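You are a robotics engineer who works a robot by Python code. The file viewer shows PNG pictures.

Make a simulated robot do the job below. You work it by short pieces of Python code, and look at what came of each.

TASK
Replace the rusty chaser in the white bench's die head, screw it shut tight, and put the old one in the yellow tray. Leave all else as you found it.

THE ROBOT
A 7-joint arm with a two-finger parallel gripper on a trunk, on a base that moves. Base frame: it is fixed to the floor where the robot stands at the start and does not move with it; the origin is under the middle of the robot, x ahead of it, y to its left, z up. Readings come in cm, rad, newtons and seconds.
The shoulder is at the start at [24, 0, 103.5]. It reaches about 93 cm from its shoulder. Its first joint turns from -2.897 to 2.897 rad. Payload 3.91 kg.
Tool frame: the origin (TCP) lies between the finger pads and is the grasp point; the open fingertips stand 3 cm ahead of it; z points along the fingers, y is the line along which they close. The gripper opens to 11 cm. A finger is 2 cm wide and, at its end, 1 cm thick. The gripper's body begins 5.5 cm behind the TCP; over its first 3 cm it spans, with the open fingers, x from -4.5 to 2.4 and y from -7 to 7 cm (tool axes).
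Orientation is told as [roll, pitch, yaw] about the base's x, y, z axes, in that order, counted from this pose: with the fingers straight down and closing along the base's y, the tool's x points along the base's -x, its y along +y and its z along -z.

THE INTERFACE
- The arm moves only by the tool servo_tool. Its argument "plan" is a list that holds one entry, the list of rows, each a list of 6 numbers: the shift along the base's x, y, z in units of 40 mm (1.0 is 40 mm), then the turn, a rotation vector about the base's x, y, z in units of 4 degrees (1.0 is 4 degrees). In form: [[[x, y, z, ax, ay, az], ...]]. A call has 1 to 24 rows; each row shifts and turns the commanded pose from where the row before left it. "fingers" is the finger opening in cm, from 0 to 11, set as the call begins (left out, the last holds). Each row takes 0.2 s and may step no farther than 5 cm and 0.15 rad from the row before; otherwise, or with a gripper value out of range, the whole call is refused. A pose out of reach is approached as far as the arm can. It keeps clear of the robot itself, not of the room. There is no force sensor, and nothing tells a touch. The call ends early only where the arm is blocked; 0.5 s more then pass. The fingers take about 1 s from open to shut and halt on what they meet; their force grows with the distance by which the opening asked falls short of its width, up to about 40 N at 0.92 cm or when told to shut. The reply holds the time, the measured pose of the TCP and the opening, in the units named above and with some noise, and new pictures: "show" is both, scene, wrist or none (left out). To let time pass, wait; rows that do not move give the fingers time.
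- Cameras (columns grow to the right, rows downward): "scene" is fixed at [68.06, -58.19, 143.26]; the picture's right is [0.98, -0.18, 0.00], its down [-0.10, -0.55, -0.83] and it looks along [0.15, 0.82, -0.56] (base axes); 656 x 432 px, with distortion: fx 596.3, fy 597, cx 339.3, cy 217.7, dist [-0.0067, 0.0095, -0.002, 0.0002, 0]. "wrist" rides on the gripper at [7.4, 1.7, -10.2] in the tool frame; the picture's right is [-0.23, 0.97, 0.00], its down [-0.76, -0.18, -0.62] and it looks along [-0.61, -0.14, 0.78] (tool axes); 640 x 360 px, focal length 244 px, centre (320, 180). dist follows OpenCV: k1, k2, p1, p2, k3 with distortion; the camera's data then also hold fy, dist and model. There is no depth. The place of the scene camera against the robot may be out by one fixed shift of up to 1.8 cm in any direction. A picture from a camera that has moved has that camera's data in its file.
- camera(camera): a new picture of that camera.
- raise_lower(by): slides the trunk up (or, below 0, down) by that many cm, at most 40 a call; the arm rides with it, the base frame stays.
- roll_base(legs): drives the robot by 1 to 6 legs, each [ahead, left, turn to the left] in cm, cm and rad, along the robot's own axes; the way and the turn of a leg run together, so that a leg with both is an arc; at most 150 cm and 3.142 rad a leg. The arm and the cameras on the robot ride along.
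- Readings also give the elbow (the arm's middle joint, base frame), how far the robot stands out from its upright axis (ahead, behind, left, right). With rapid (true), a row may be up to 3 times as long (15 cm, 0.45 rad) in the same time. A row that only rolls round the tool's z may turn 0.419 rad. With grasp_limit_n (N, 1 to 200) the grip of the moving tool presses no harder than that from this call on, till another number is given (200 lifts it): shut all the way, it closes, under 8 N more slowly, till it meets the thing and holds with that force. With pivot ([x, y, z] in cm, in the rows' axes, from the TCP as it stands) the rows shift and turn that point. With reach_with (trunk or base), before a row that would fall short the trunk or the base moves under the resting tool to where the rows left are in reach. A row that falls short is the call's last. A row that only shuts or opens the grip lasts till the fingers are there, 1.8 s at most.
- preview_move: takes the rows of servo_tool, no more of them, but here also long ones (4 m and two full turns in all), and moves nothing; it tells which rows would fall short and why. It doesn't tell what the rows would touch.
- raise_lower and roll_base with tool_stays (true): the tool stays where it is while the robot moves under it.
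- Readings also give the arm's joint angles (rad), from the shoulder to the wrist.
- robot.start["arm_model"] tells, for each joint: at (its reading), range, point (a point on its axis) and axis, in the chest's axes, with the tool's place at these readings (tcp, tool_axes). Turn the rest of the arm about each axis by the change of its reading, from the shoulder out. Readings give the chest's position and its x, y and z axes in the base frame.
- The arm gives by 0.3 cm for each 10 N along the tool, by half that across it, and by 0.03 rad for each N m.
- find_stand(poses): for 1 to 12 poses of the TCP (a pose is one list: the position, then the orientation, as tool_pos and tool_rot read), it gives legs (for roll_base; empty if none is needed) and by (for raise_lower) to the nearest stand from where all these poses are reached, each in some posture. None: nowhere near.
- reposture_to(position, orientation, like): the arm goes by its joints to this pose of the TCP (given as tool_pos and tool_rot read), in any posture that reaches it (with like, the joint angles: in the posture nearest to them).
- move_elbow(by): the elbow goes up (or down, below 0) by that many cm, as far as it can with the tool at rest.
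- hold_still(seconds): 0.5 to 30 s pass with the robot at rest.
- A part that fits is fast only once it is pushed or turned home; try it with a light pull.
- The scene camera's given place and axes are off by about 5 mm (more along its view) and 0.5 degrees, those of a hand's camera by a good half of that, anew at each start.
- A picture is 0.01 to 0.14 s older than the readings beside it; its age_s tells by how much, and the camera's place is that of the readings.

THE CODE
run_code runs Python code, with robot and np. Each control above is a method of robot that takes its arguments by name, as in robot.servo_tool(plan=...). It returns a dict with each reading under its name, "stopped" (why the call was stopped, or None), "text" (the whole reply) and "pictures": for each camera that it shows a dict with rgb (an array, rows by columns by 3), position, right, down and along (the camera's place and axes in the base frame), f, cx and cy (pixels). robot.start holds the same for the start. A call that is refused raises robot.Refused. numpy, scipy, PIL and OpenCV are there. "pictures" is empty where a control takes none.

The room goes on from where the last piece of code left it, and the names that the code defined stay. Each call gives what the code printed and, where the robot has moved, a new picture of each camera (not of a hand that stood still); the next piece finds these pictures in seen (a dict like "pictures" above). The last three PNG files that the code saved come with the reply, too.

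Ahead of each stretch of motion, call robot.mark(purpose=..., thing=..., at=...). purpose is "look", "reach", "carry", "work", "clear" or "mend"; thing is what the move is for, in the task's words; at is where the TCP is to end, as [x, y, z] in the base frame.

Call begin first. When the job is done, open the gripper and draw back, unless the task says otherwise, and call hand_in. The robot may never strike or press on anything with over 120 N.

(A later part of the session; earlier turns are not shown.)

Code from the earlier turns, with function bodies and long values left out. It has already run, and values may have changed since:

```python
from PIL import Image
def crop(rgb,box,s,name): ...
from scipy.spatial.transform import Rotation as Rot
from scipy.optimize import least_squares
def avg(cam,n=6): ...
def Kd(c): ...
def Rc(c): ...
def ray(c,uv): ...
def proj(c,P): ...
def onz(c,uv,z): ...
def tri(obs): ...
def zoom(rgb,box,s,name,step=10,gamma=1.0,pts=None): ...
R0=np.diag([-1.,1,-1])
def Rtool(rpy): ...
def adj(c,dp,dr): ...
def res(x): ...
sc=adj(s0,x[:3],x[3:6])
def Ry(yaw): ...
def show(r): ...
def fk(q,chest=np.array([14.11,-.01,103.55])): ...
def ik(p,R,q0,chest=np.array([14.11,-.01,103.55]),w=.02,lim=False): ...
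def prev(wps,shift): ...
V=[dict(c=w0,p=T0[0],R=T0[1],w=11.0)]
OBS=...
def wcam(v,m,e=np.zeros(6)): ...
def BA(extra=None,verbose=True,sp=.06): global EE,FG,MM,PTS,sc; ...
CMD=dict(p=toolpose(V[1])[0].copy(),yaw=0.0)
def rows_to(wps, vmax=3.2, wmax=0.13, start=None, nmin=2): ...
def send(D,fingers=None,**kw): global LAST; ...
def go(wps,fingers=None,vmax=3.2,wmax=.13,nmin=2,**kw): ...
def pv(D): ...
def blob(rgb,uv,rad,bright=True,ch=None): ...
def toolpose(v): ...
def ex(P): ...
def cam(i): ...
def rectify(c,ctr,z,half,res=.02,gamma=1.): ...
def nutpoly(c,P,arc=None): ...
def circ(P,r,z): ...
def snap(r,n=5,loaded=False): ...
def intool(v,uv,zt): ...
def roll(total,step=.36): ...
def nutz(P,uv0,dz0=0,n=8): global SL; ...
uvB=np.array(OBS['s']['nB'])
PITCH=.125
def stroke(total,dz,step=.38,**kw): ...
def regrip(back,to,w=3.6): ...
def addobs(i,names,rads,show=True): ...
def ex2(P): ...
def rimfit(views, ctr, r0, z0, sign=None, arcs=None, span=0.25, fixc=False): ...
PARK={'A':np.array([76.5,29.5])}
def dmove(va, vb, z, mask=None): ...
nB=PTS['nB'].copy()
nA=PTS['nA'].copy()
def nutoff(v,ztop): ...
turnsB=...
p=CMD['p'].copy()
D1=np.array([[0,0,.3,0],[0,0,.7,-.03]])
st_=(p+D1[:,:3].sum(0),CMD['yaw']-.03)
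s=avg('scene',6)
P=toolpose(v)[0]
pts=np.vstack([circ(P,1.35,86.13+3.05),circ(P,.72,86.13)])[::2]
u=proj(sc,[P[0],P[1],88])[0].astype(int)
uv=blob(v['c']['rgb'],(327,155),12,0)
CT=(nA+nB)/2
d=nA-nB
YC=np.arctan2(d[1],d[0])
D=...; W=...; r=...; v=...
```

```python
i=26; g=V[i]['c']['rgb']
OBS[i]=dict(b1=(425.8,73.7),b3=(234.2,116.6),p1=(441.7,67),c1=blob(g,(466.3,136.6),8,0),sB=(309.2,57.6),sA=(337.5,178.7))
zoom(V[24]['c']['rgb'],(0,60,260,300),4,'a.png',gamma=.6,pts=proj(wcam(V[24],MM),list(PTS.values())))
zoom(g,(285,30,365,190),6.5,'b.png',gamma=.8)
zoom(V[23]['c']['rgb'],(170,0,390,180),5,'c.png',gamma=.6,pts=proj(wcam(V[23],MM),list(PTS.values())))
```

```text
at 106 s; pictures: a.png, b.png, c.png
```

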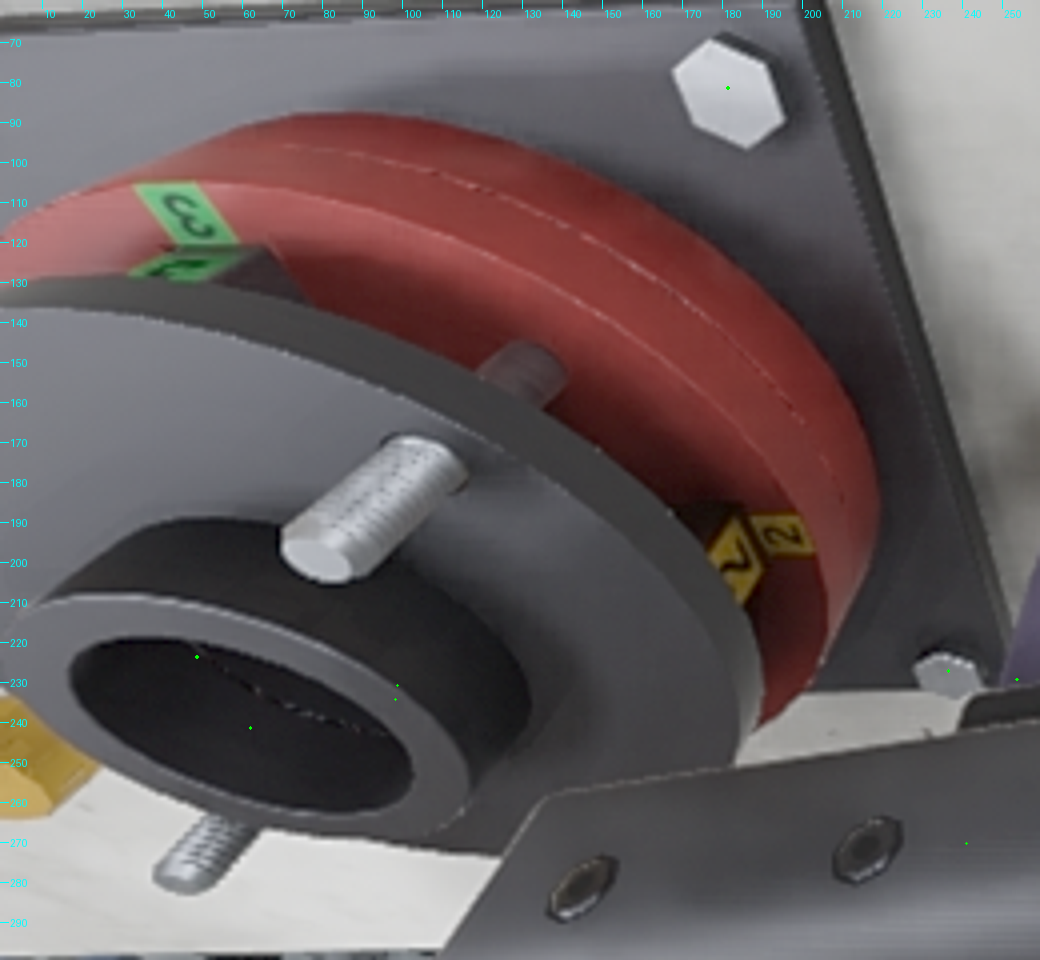

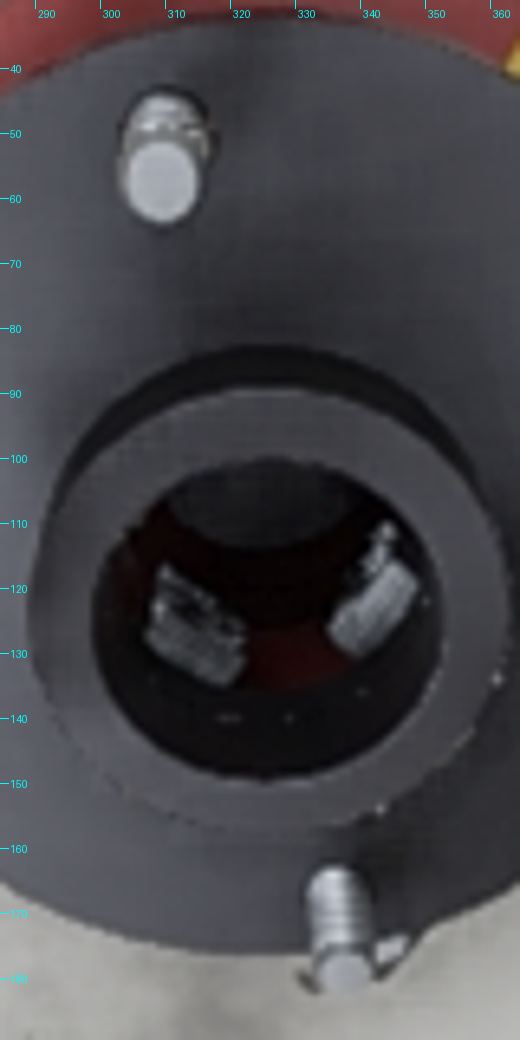

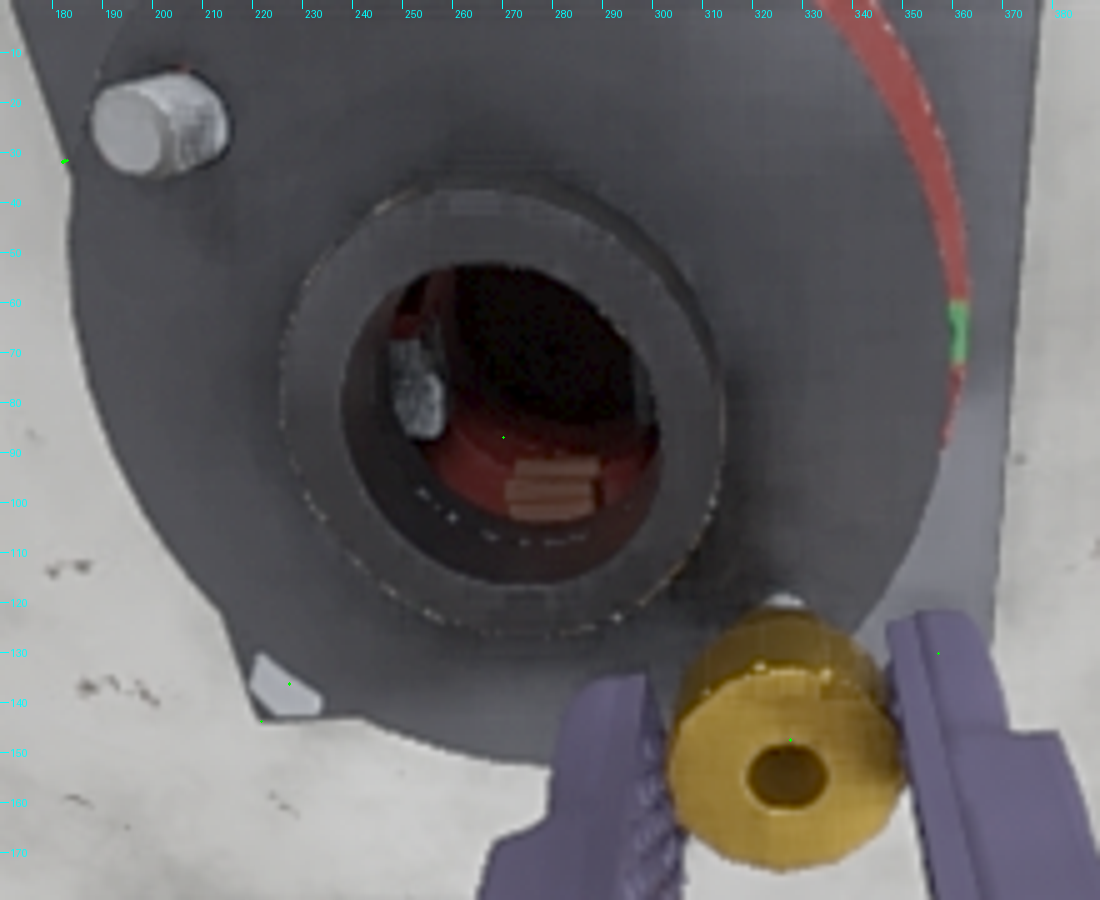

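```python
OBS[26].update(sB=(309.6,57.6),sA=(337.5,179))
OBS[24]=dict(b2=(181.6,82.7),sB=(78.8,199),sA=(45,279),b1=(236.5,228.5))
OBS[23]=dict(sA=(194.8,26),p1=(221.3,143.7))
def ex3(P): return ex2(P)+list((P['sA']-P['nA'])[:2]/.02)+list((P['sB']-P['nB'])[:2]/.02)+[(P['sA'][2]-P['sB'][2])/.02]
for i in (23,24,25,26): V[i]['loaded']=True
BA(ex3,sp=.07)
CT=(PTS['sA']+PTS['sB'])/2
x,_,_=rimfit([cam(26),cam(23),cam(5)],CT,1.78,93.32,arcs=[(0,360)]*3); print('bore',x)
x2,_,_=rimfit([cam(26),cam(2)],CT,2.48,93.32,arcs=[(-90,10),(100,180)],fixc=True,span=.15); print('collar',x2)
p,R=toolpose(V[26]); hand=p+EE[26][:3]; print('hand',hand,'off',x[:2]-hand[:2],CT)
```

```text
s {}
0 {}
1 {'matA': (0.6, 0.1), 'matB': (1.4, 0.0), 'l4': (0.7, 0.1)}
2 {}
3 {}
6 {}
5 {}
4 {}
17 {}
26 {}
24 {}
23 {}
finger 0 1 -1 [0.367 0.529]
finger 0 -1 -1 [-0.053  1.458]
finger 0 1 1 [-0.202 -0.311]
finger 0 -1 1 [-0.341 -0.415]
finger 2 1 -1 [ 0.203 -0.075]
finger 2 -1 -1 [0.134 0.271]
finger 2 1 1 [ 0.104 -0.019]
finger 3 1 -1 [-0.167 -0.248]
finger 3 -1 -1 [ 0.015 -0.415]
finger 3 1 1 [ 0.461 -0.154]
scene [-0.4    0.767 -2.389 -0.003  0.004  0.006] mount [-0.132 -0.329  0.229  0.001  0.001 -0.003  0.   ] finger [0.116 0.966 2.953] cost 32.56557783664539
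e 0 [-0.034 -0.005  0.014  0.     0.    -0.   ]
e 1 [-0.006  0.029 -0.104  0.     0.     0.001]
e 2 [-0.026 -0.032 -0.001 -0.     0.     0.   ]
e 3 [-0.023 -0.036  0.018 -0.     0.    -0.   ]
e 6 [ 0.01  -0.041  0.016  0.    -0.     0.   ]
e 5 [ 0.072 -0.013  0.017  0.    -0.    -0.   ]
e 4 [ 0.015  0.017 -0.013  0.     0.     0.   ]
e 17 [-0.039  0.054  0.059 -0.     0.    -0.   ]
e 26 [-0.011  0.065 -0.002 -0.     0.     0.   ]
e 24 [ 0.048 -0.006 -0.019  0.     0.    -0.   ]
e 23 [ 0.02  -0.042 -0.016  0.    -0.     0.   ]
b0 [77.816 21.617 87.544]
b1 [79.222  9.918 87.563]
b2 [90.945 11.333 87.535]
b3 [89.532 23.028 87.508]
c1 [70.234 10.949 86.138]
c2 [68.082  6.533 86.129]
col [84.343 16.498 93.302]
l1 [ 78.979 -14.512  89.184]
l2 [77.999 -7.124 89.137]
l4 [77.033  0.223 89.132]
matA [73.988  2.5   86.347]
matB [82.852  3.614 86.333]
matC [ 76.727 -20.281  86.357]
nA [80.917 19.193 94.983]
nA5 [80.915 19.193 95.023]
nA6 [80.928 19.194 95.087]
nB [87.816 13.76  94.995]
p0 [76.7   22.494 87.074]
p1 [78.319  8.713 86.928]
sA [80.914 19.192 93.487]
sB [87.809 13.764 93.502]
bore [84.377 16.47   1.794 93.295]
collar [84.362 16.478  2.547 93.505]
hand [84.327 16.518 98.393] off [ 0.05  -0.048] [84.362 16.478 93.494]
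at 106 s; pictures: none, as the robot has not moved
```

```python
sA=PTS['sA'].copy(); sB=PTS['sB'].copy()
robot.mark(purpose='reach',thing='die head cover',at=[84.47,16.45,95.0])
r=go([((84.47,16.45,95.0),YC)],vmax=1.5); v=snap(r)
x,_,_=rimfit([wcam(v,MM)],CT,1.79,93.3,arcs=[(0,360)]); print(x)
c=wcam(v,MM); print('hand',toolpose(v)[0])
zoom(v['c']['rgb'],(180,0,480,230),4,'a.png',gamma=.6,pts=proj(c,np.vstack([list(PTS.values()),circ(CT,1.79,93.3)])))
```

```text
t 107.5 cmd [84.47 16.45 95.  ] 2.475 meas [84.24, 16.32, 95.07] [-0.002, 0.003, 2.482] dyaw 0.007 w 6.24 q [-0.995, 1.758, 1.368, 1.991, 1.318, 1.674, -0.367] chest [30.81, 17.46, 103.49]
["joints allow a turn about the tool's z of: [3.316, -2.793]"]
view 27 tool from cam [83.994 16.345 95.056]
[ 89.139  10.806   0.005 104.959]
hand [84.225 16.338 95.052]
at 107 s; pictures: scene, wrist, a.png
```

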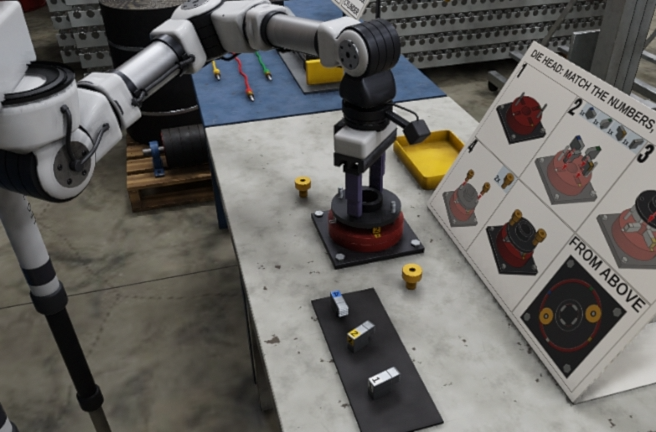

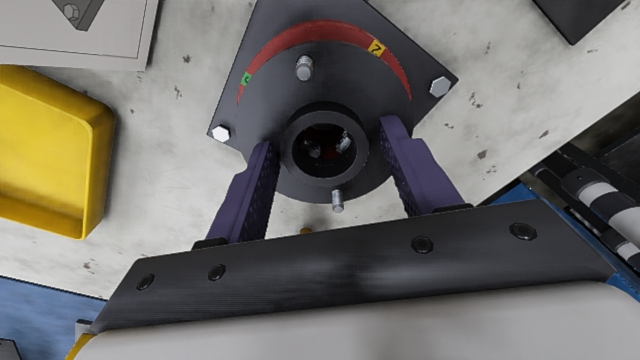

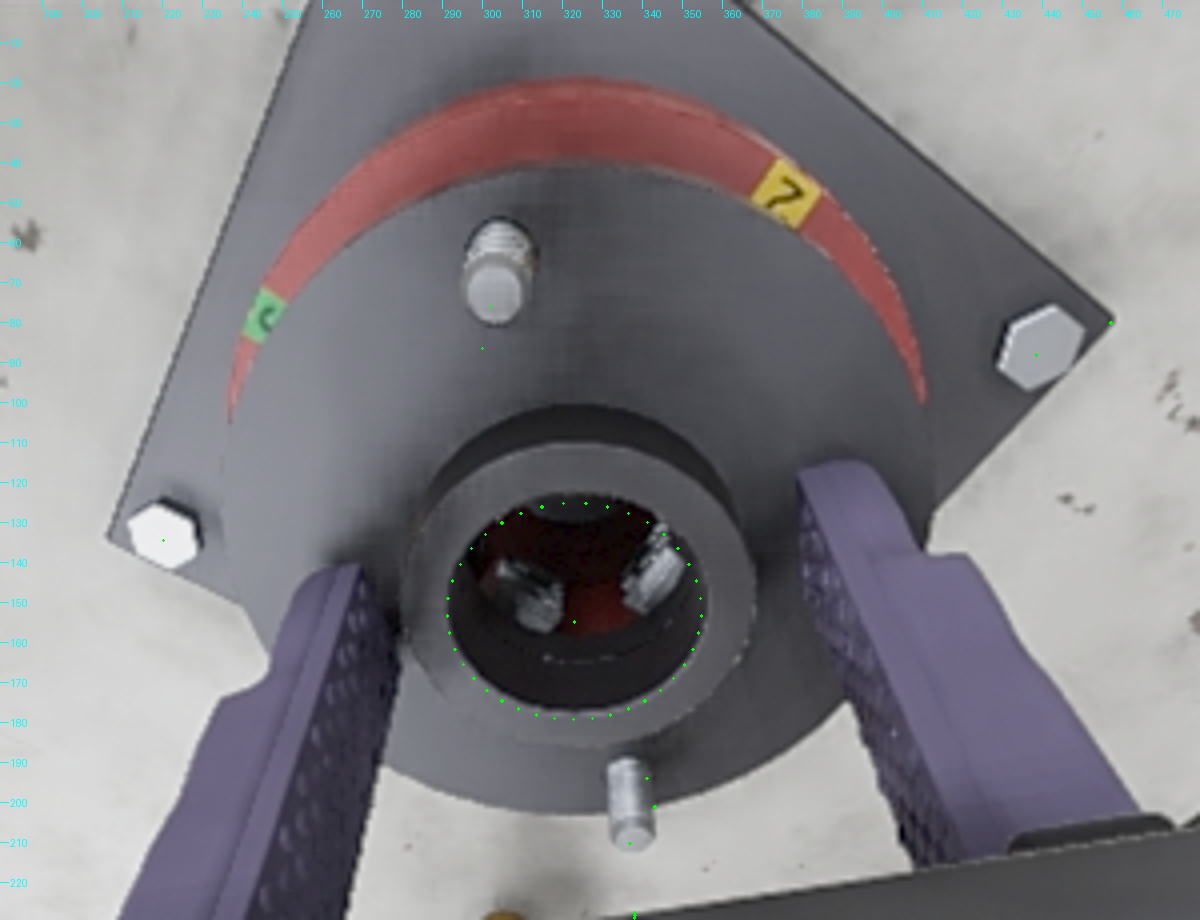

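```python
def locate(v,obs,sp=.12):
    P=np.array([PTS[n] for n in obs]);U=np.array(list(obs.values()))
    o=least_squares(lambda e:np.r_[((proj(wcam(v,MM,e),P)-U)/.4).ravel(),e[:3]/sp,e[3:]/.0012],np.zeros(6),loss='soft_l1')
    v['e']=o.x; p,R=toolpose(v); v['pose']=(p+o.x[:3],Rot.from_rotvec(o.x[3:]).as_matrix()@R)
    print('hand',v['pose'][0],'rpy',Rot.from_matrix(v['pose'][1]@R0.T).as_euler('xyz'),'res',np.round(o.fun[:2*len(P)]*.4,1)); return v['pose']
p,R=locate(v,dict(sB=(303.2,73),sA=(337.5,208.5),b1=(439.7,86.3),b3=(220,133.5),p1=(457.8,79.3)))
off=np.array([84.37,16.475])-p[:2]; print(off)
robot.mark(purpose='work',thing='die head cover',at=[84.47+off[0],16.45+off[1],95.0])
r=send([[*off,0,0],[0,0,0,0],[0,0,0,0],[0,0,0,0]],fingers=0); v=snap(r,loaded=True); iCov=len(V)-1
zoom(v['c']['rgb'],(180,0,480,230),4,'a.png',gamma=.6,pts=proj(wcam(v,MM),np.vstack([list(PTS.values()),circ(CT,1.79,93.3)])))
```

```text
hand [84.173 16.453 95.079] rpy [-0.001  0.003  2.483] res [-0.2  0.2 -0.   0.4 -0.4  0.2  0.5 -0.4  0.3 -0.9]
[0.197 0.022]
t 108.5 cmd [84.667 16.472 95.   ] 2.475 meas [84.49, 16.4, 95.01] [0.0, 0.003, 2.482] dyaw 0.007 w 4.94 q [-0.993, 1.758, 1.37, 1.984, 1.319, 1.676, -0.363] chest [30.82, 17.46, 103.49]
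["joints allow a turn about the tool's z of: [3.316, -2.793]"]
view 28 tool from cam [84.341 16.44  94.999]
at 109 s; pictures: scene, wrist, a.png
```

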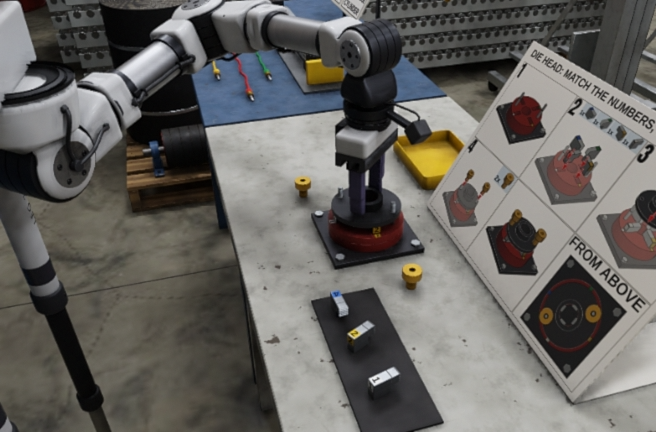

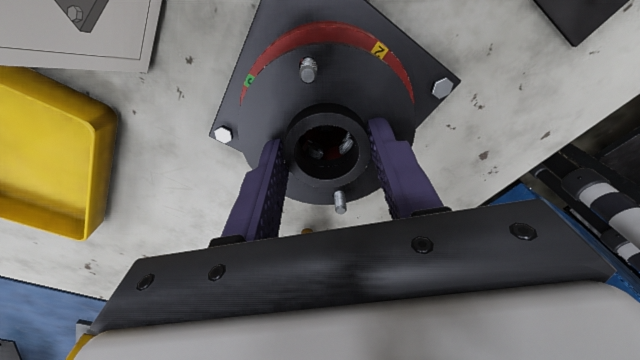

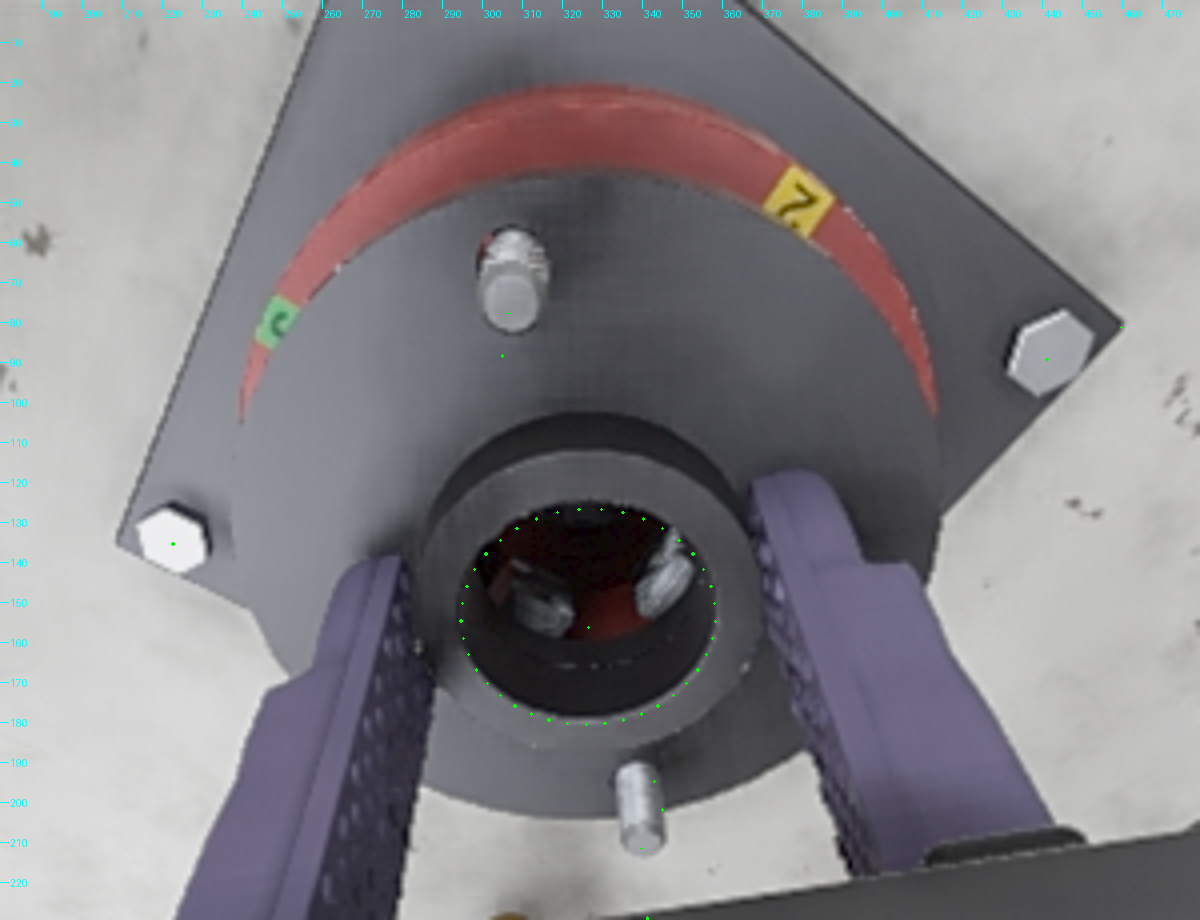

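```python
locate(v,dict(sB=(307.3,75),sA=(340.3,210),b1=(442,87.5),b3=(222.5,134.3),p1=(460.5,80.7)))
robot.mark(purpose='carry',thing='die head cover',at=[84.55,16.47,98.6])
r=send([[-.05,0,.25,0],[-.05,0,.5,0],[0,0,.7,0],[0,0,.8,0],[0,0,.8,0],[0,0,.55,0]]); v=snap(r,loaded=True)
s=avg('scene',6)
zoom(v['c']['rgb'],(180,0,480,230),4,'a.png',gamma=.6,pts=proj(wcam(v,MM),list(PTS.values())))
zoom(s['rgb'],(305,150,430,270),8,'b.png',gamma=.6)
```

```text
hand [84.362 16.519 95.024] rpy [-0.     0.002  2.483] res [-0.   0.1 -0.1  0.2 -0.1  0.2  0.2 -0.2  0.1 -1. ]
t 110.1 cmd [84.567 16.472 98.6  ] 2.475 meas [84.32, 16.45, 98.55] [0.0, 0.003, 2.482] dyaw 0.007 w 4.94 q [-0.988, 1.803, 1.309, 1.944, 1.257, 1.719, -0.351] chest [30.85, 17.45, 103.48]
["joints allow a turn about the tool's z of: [3.316, -2.793]"]
view 29 tool from cam [84.275 16.533 98.59 ]
at 110 s; pictures: scene, wrist, a.png, b.png
```

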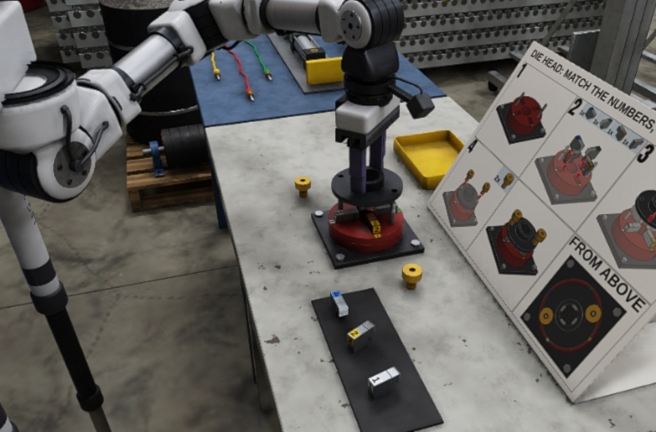

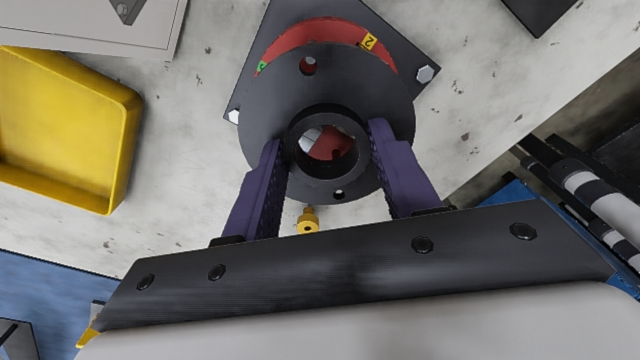

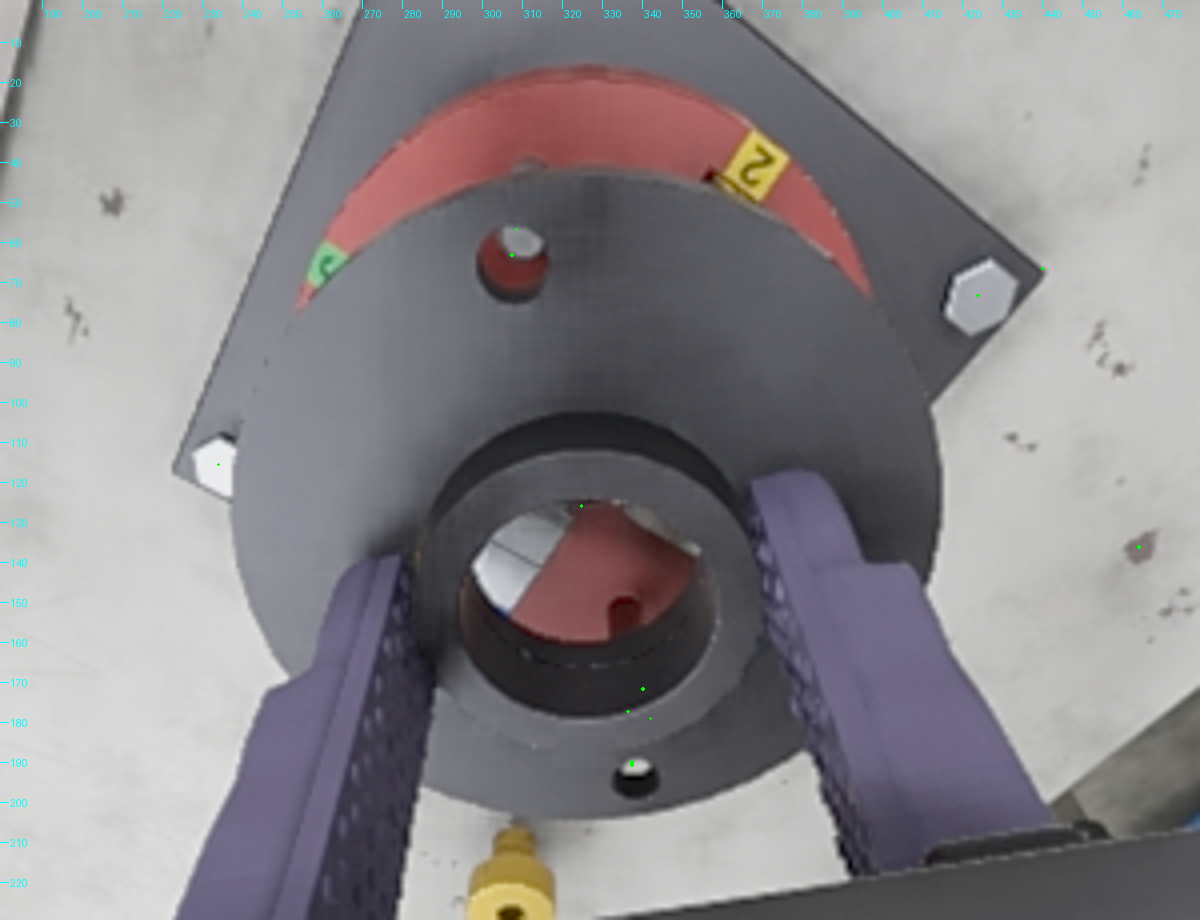

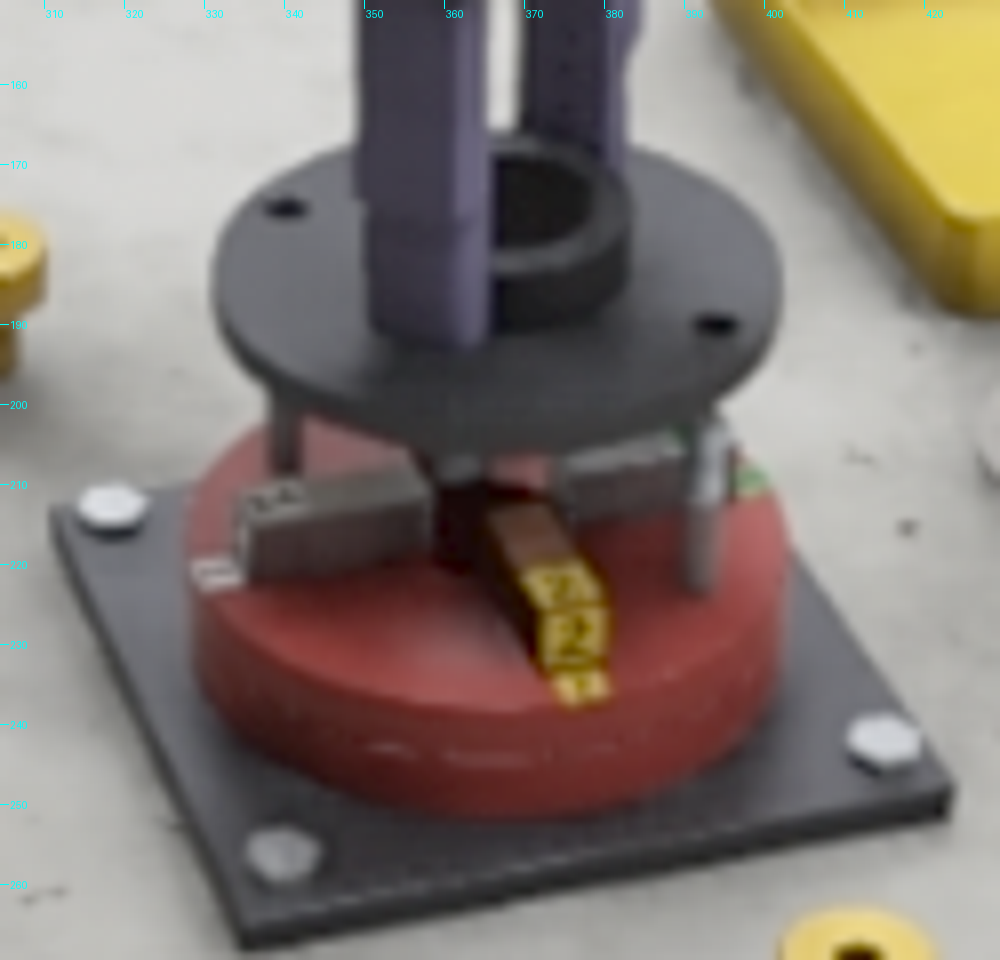

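```python
iCovUp=len(V)-1
W=[((84.7,19,99.0),YC),((85.6,30.5,98),YC),((85.8,33,95.5),YC),((85.8,33,90.45),YC)]
D=rows_to(W,vmax=2.8); D=np.vstack([D[:-1],D[-1]+[0,0,-.15,0],[0,0,-.38,0],[0,0,-.25,0]]); print(len(D),pv(D))
robot.mark(purpose='carry',thing='die head cover',at=[85.8,33,89.67])
r=send(D); v=snap(r,loaded=True)
s=avg('scene',6); P=toolpose(v)[0]; print(P)
pts=np.vstack([circ(P,5.3,86.13),circ(P,5.3,86.73)])
zoom(s['rgb'],(310,130,420,240),9,'a.png',gamma=.7,pts=proj(sc,pts))
zoom(v['c']['rgb'],(180,0,480,230),4,'b.png',gamma=.6)
```

```text
13 every row is in reach
t 112.8 cmd [85.8  33.   89.67] 2.475 meas [85.69, 32.95, 89.94] [0.0, 0.003, 2.482] dyaw 0.007 w 4.94 q [-1.283, 1.686, 1.473, 1.887, 1.429, 1.625, 0.047] chest [30.82, 17.47, 103.53]
["joints allow a turn about the tool's z of: [2.967, -3.142]"]
view 30 tool from cam [85.569 32.981 90.054]
[85.63  32.965 89.997]
at 113 s; pictures: scene, wrist, a.png, b.png
```

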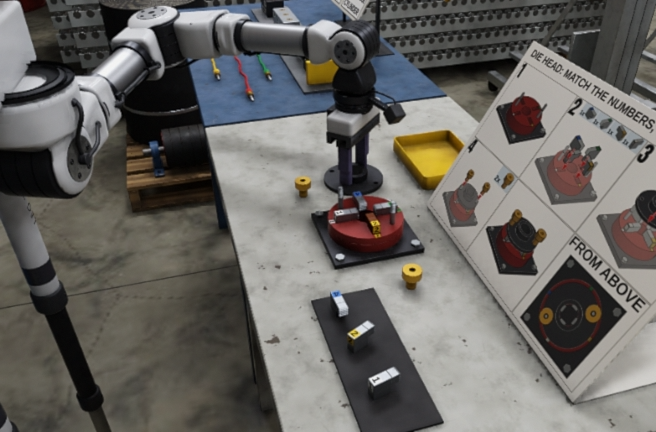

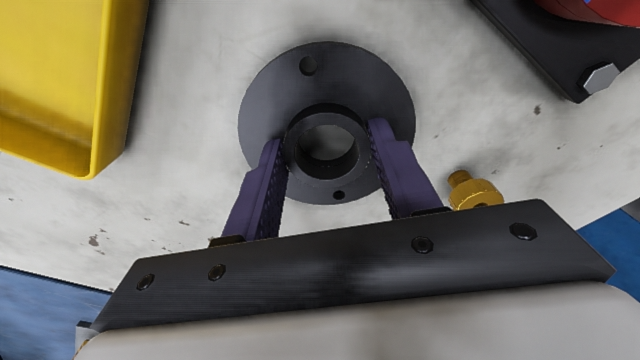

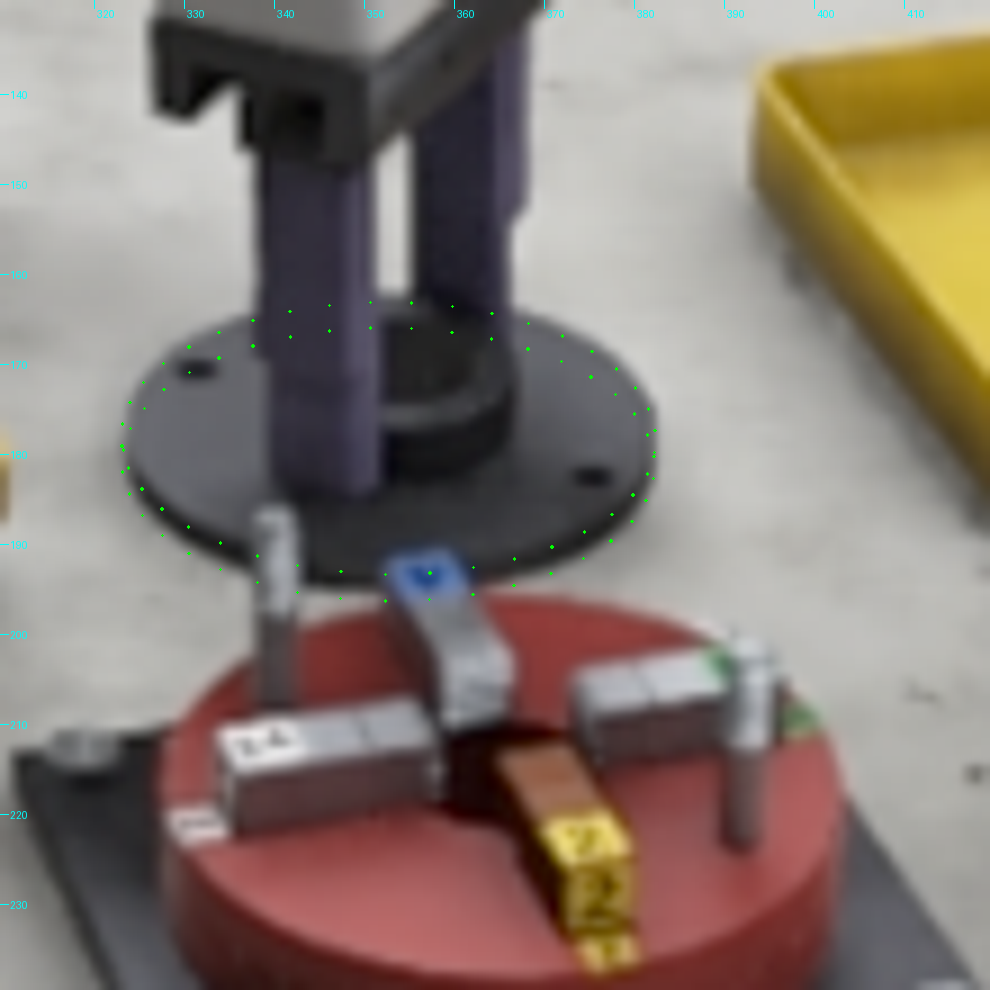

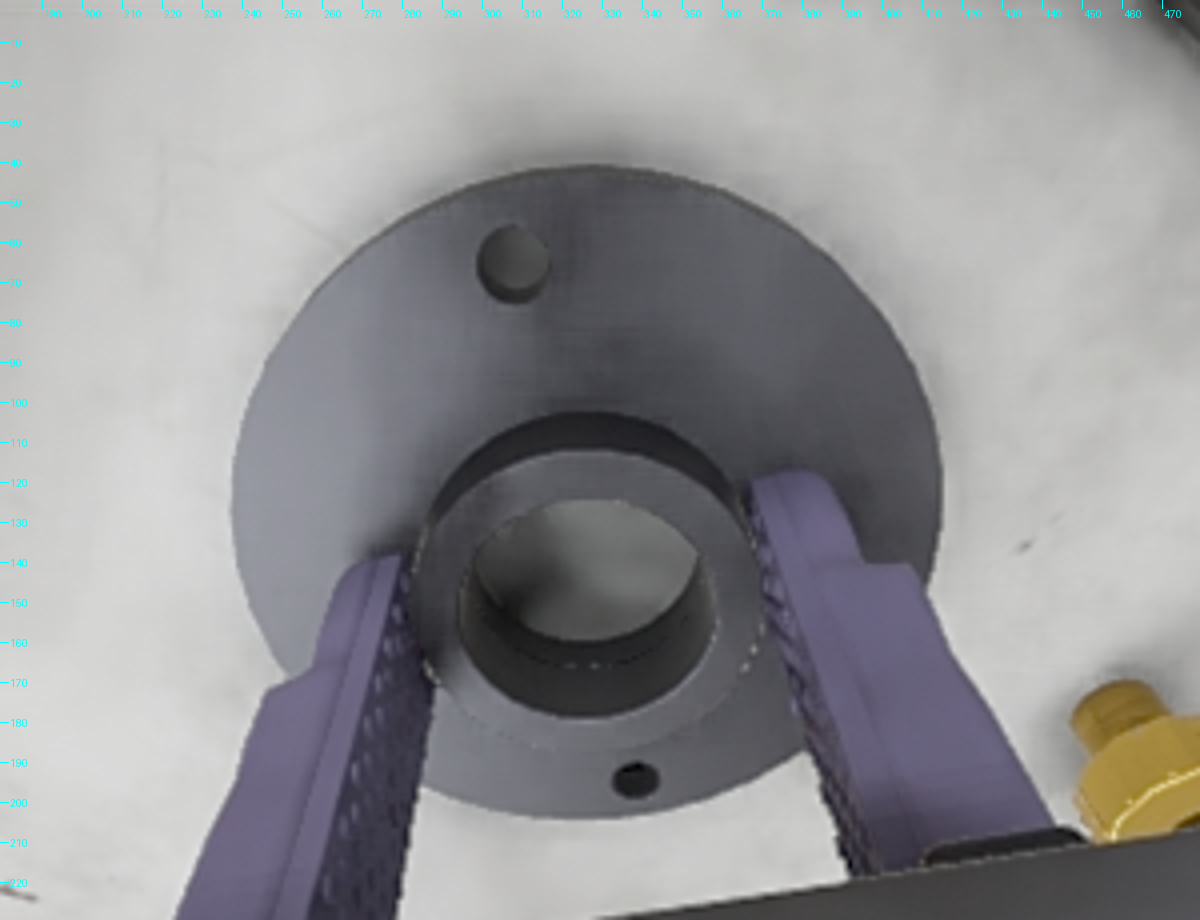

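```python
def toolray(uv):
    c=wcam(V[0],MM); p,R=toolpose(V[0]); return R.T@(c['position']-p), R.T@ray(c,uv)
def onx(uv,x):
    o,d=toolray(uv); return o+d*(x-o[0])/d[0]
for uv in [(423,108.3),(436,105),(443,107),(452,116),(461,127),(469,128.5),(477,127),(489,137),(500,150),(514,159),(527,171),(547,189)]:
    P=onx(uv,.97); print(uv,'from tip %.2f'%(2.95-P[2]),'out of nominal face %.2f'%(P[1]-5.5))
for uv in [(232.6,147.6),(222,150),(213,160),(204,177),(192,182),(181,200),(166,222),(149,248)]:
    P=onx(uv,.97); print(uv,'from tip %.2f'%(2.95-P[2]),'out of nominal face %.2f'%(-P[1]-5.5))
sD=s
zoom(sD['rgb'],(320,180,410,250),12,'a.png',gamma=.7)
```

```text
(423, 108.3) from tip 0.05 out of nominal face 0.11
(436, 105) from tip -0.02 out of nominal face 0.81
(443, 107) from tip 0.38 out of nominal face 1.03
(452, 116) from tip 1.52 out of nominal face 1.02
(461, 127) from tip 2.68 out of nominal face 0.95
(469, 128.5) from tip 2.93 out of nominal face 1.18
(477, 127) from tip 2.94 out of nominal face 1.51
(489, 137) from tip 3.86 out of nominal face 1.54
(500, 150) from tip 4.85 out of nominal face 1.43
(514, 159) from tip 5.51 out of nominal face 1.55
(527, 171) from tip 6.23 out of nominal face 1.54
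(547, 189) from tip 7.16 out of nominal face 1.54
(232.6, 147.6) from tip -0.08 out of nominal face 0.16
(222, 150) from tip -0.05 out of nominal face 0.86
(213, 160) from tip 0.98 out of nominal face 1.08
(204, 177) from tip 2.63 out of nominal face 0.98
(192, 182) from tip 2.89 out of nominal face 1.58
(181, 200) from tip 4.28 out of nominal face 1.53
(166, 222) from tip 5.67 out of nominal face 1.57
(149, 248) from tip 7.03 out of nominal face 1.57
at 113 s; pictures: a.png
```

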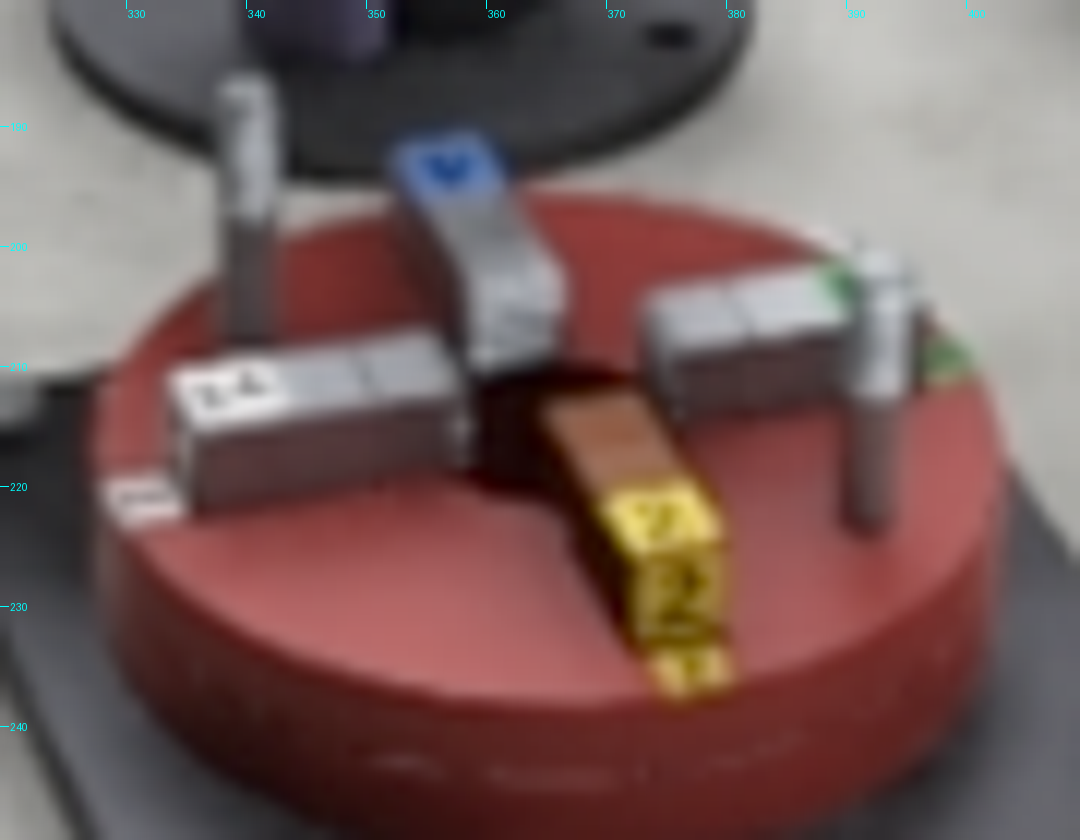

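```python
robot.mark(purpose='clear',thing='die head cover',at=[85.8,33,93])
r=send([[0,0,.3,0],[0,0,0,0],[0,0,0,0],[0,0,.6,0],[0,0,1.2,0],[0,0,1.4,0]],fingers=6.2); v=snap(r); iCovPark=len(V)-1
zoom(v['c']['rgb'],(180,0,480,230),4,'b.png',gamma=.6)
d=PTS['b0']-PTS['b1']+PTS['b3']-PTS['b2']; Y2=np.arctan2(d[1],d[0]); er=-np.array([np.cos(Y2),np.sin(Y2),0]); et=np.array([-er[1],er[0],0]); print(Y2,er,et)
G=CT+3.3*er; print(G)
W=[((85.7,31,96.3),2.38),((85.3,24,98.2),2.1),((G[0]+.15,G[1]+1.2,98),Y2+.05),((G[0]+.15,G[1],97.3),Y2)]
D=rows_to(W,vmax=3); print(len(D),pv(D))
robot.mark(purpose='reach',thing='rusty chaser',at=[G[0],G[1],97.3])
r=send(D,fingers=1.9); v=snap(r)
zoom(v['c']['rgb'],(200,0,460,230),4.5,'a.png',gamma=.6,pts=proj(wcam(v,MM),list(PTS.values())))
```

```text
t 114.6 cmd [85.8  33.   93.17] 2.475 meas [85.74, 32.87, 93.23] [0.0, 0.003, 2.482] dyaw 0.007 w 6.25 q [-1.279, 1.728, 1.422, 1.866, 1.377, 1.662, 0.054] chest [30.82, 17.46, 103.52]
["joints allow a turn about the tool's z of: [2.967, -3.142]"]
view 31 tool from cam [85.542 32.94  93.241]
1.6907085697662505 [ 0.12  -0.993 -0.   ] [0.993 0.12  0.   ]
[84.756 13.202 93.494]
10 every row is in reach
t 117.1 cmd [84.906 13.202 97.3  ] 1.691 meas [84.68, 13.14, 97.3] [0.005, 0.001, 1.693] dyaw 0.002 w 1.87 q [-0.904, 1.785, 1.335, 1.943, 1.278, 1.707, 0.367] chest [30.82, 17.46, 103.52]
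["joints allow a turn about the tool's z of: [2.618, -3.491]"]
view 32 tool from cam [84.6   13.218 97.314]
at 117 s; pictures: scene, wrist, b.png, a.png
```

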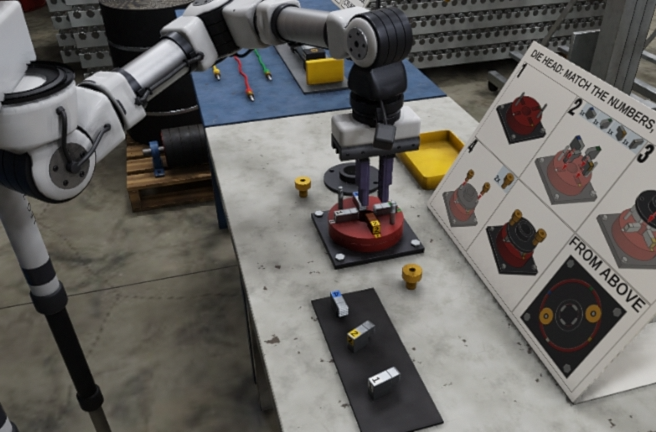

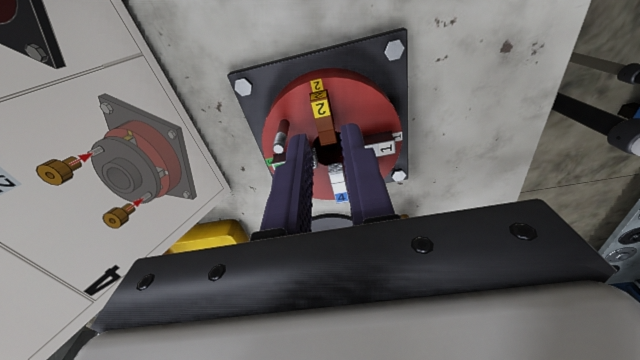

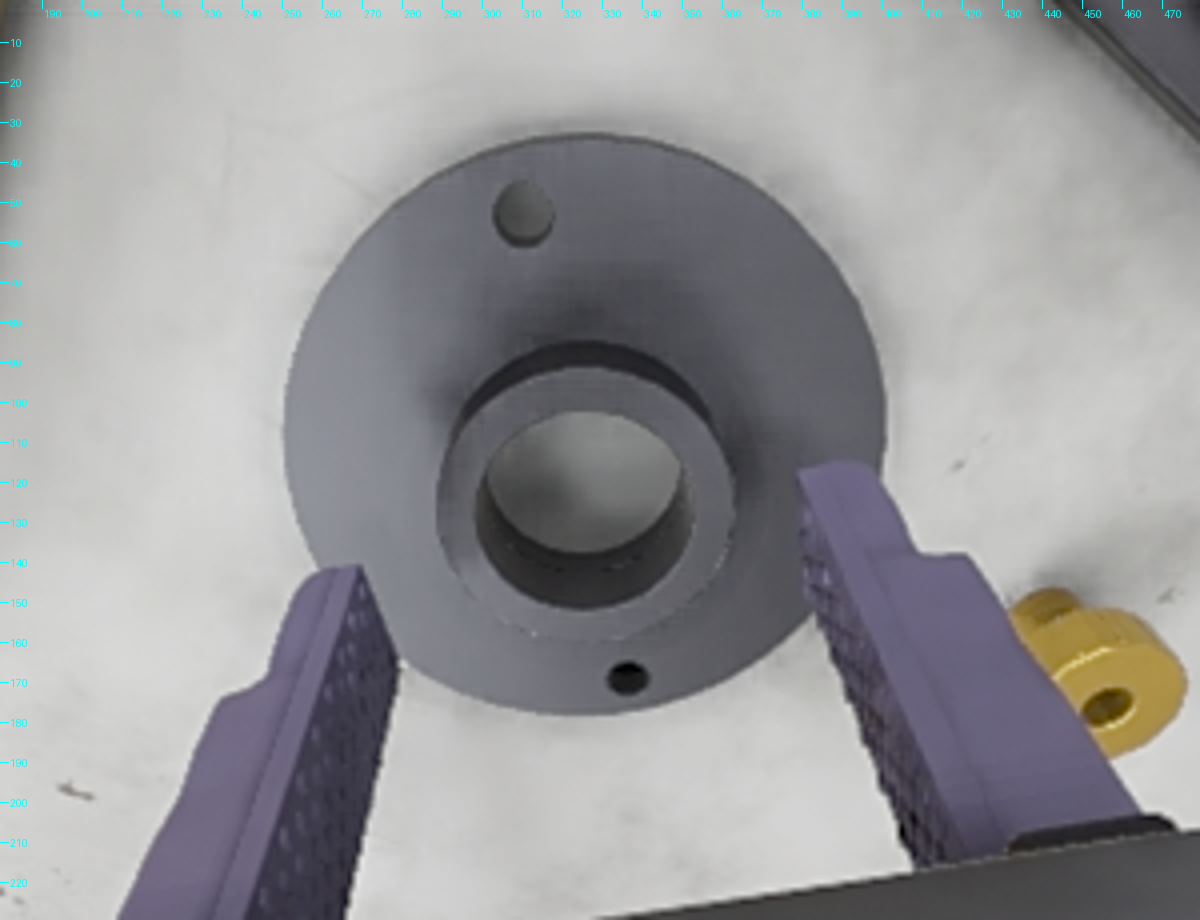

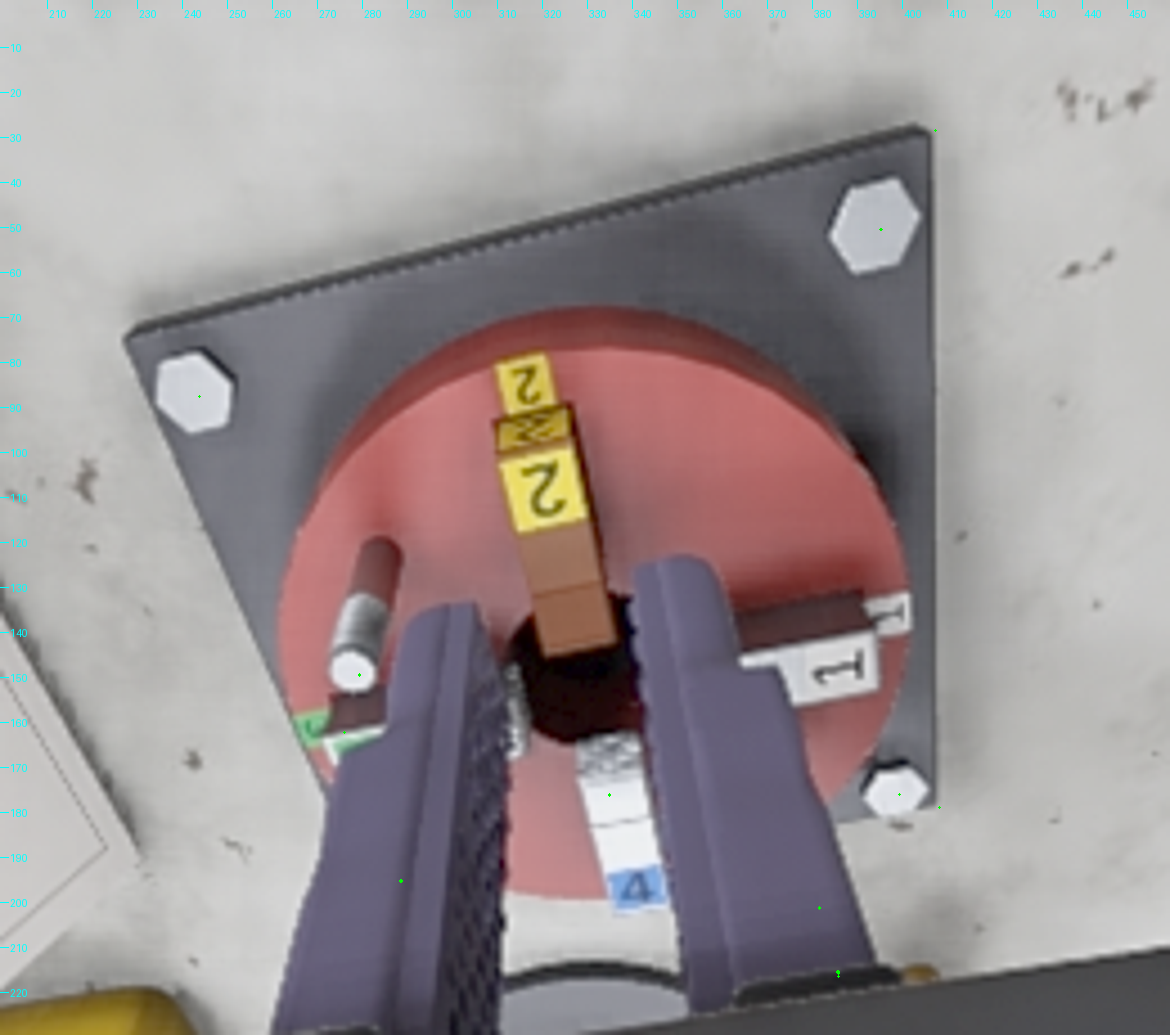

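```python
i32=len(V)-1
p,R=locate(v,dict(b1=(394,49.5),b2=(242.8,86.4),b0=(398.5,175.3),sB=(278.2,148.4),p1=(406.4,28.6),p0=(408,178.5)))
c=wcam(v,MM,v['e'])
def slotf(P): P=np.array(P)-CT; return np.array([P@er,P@et,P[2]+CT[2]])
print('hand in slot frame',slotf(p))
for n,a,b in (('outer L',(310.3,101),(372.2,225.2)),('outer R',(328,97.7),(379.8,224.2)),('inner L',(319.8,145.7),(364.5,212.9)),('inner R',(336.7,142.7),(372.4,211.9)),('lab body',(316.3,85),(376.8,235.3))):
    P,e=tri([(c,a),(sc,b)]); print(n,slotf(P),e, slotf(onz(c,a,91.22)))
print(rimfit([c,cam(26),wcam(V[27],MM,V[27]['e'])],CT,5.7,89.85,arcs=[(-130,-30),(-70,-10),(-70,-10)],span=.2,fixc=True))
im=rectify(c,CT+3*er,91.22,3.2,.006,.7); Image.fromarray(im).save('a.png')
```

```text
hand [84.647 13.209 97.363] rpy [0.004 0.003 1.694] res [ 0.2  0.1  0.1  0.4  0.2  0.1  0.   0.1 -0.1 -1.  -0.5 -0.1]
hand in slot frame [ 3.28  -0.108 97.363]
outer L [ 4.571  0.081 90.882] [array([7.9, 1.1]), array([3.7, 0.2])] [ 4.888  0.546 91.22 ]
outer R [ 5.292 -0.189 91.753] [array([-8.3, -2.3]), array([-3.8, -0.7])] [ 4.84  -0.654 91.22 ]
inner L [ 0.673  0.268 90.431] [array([7.2, 1.6]), array([3.8, 0.6])] [ 1.398  0.695 91.22 ]
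inner R [ 2.109 -0.18  91.934] [array([-7.1, -2.8]), array([-3.5, -1.2])] [ 1.365 -0.599 91.22 ]
lab body [ 5.335  0.014 89.639] [array([0.4, 0.1]), array([0.2, 0. ])] [ 5.814 -0.088 91.22 ]
(array([84.363, 16.478,  5.821, 89.958]), np.float64(0.028705575382304893), 73)
at 117 s; pictures: a.png
```

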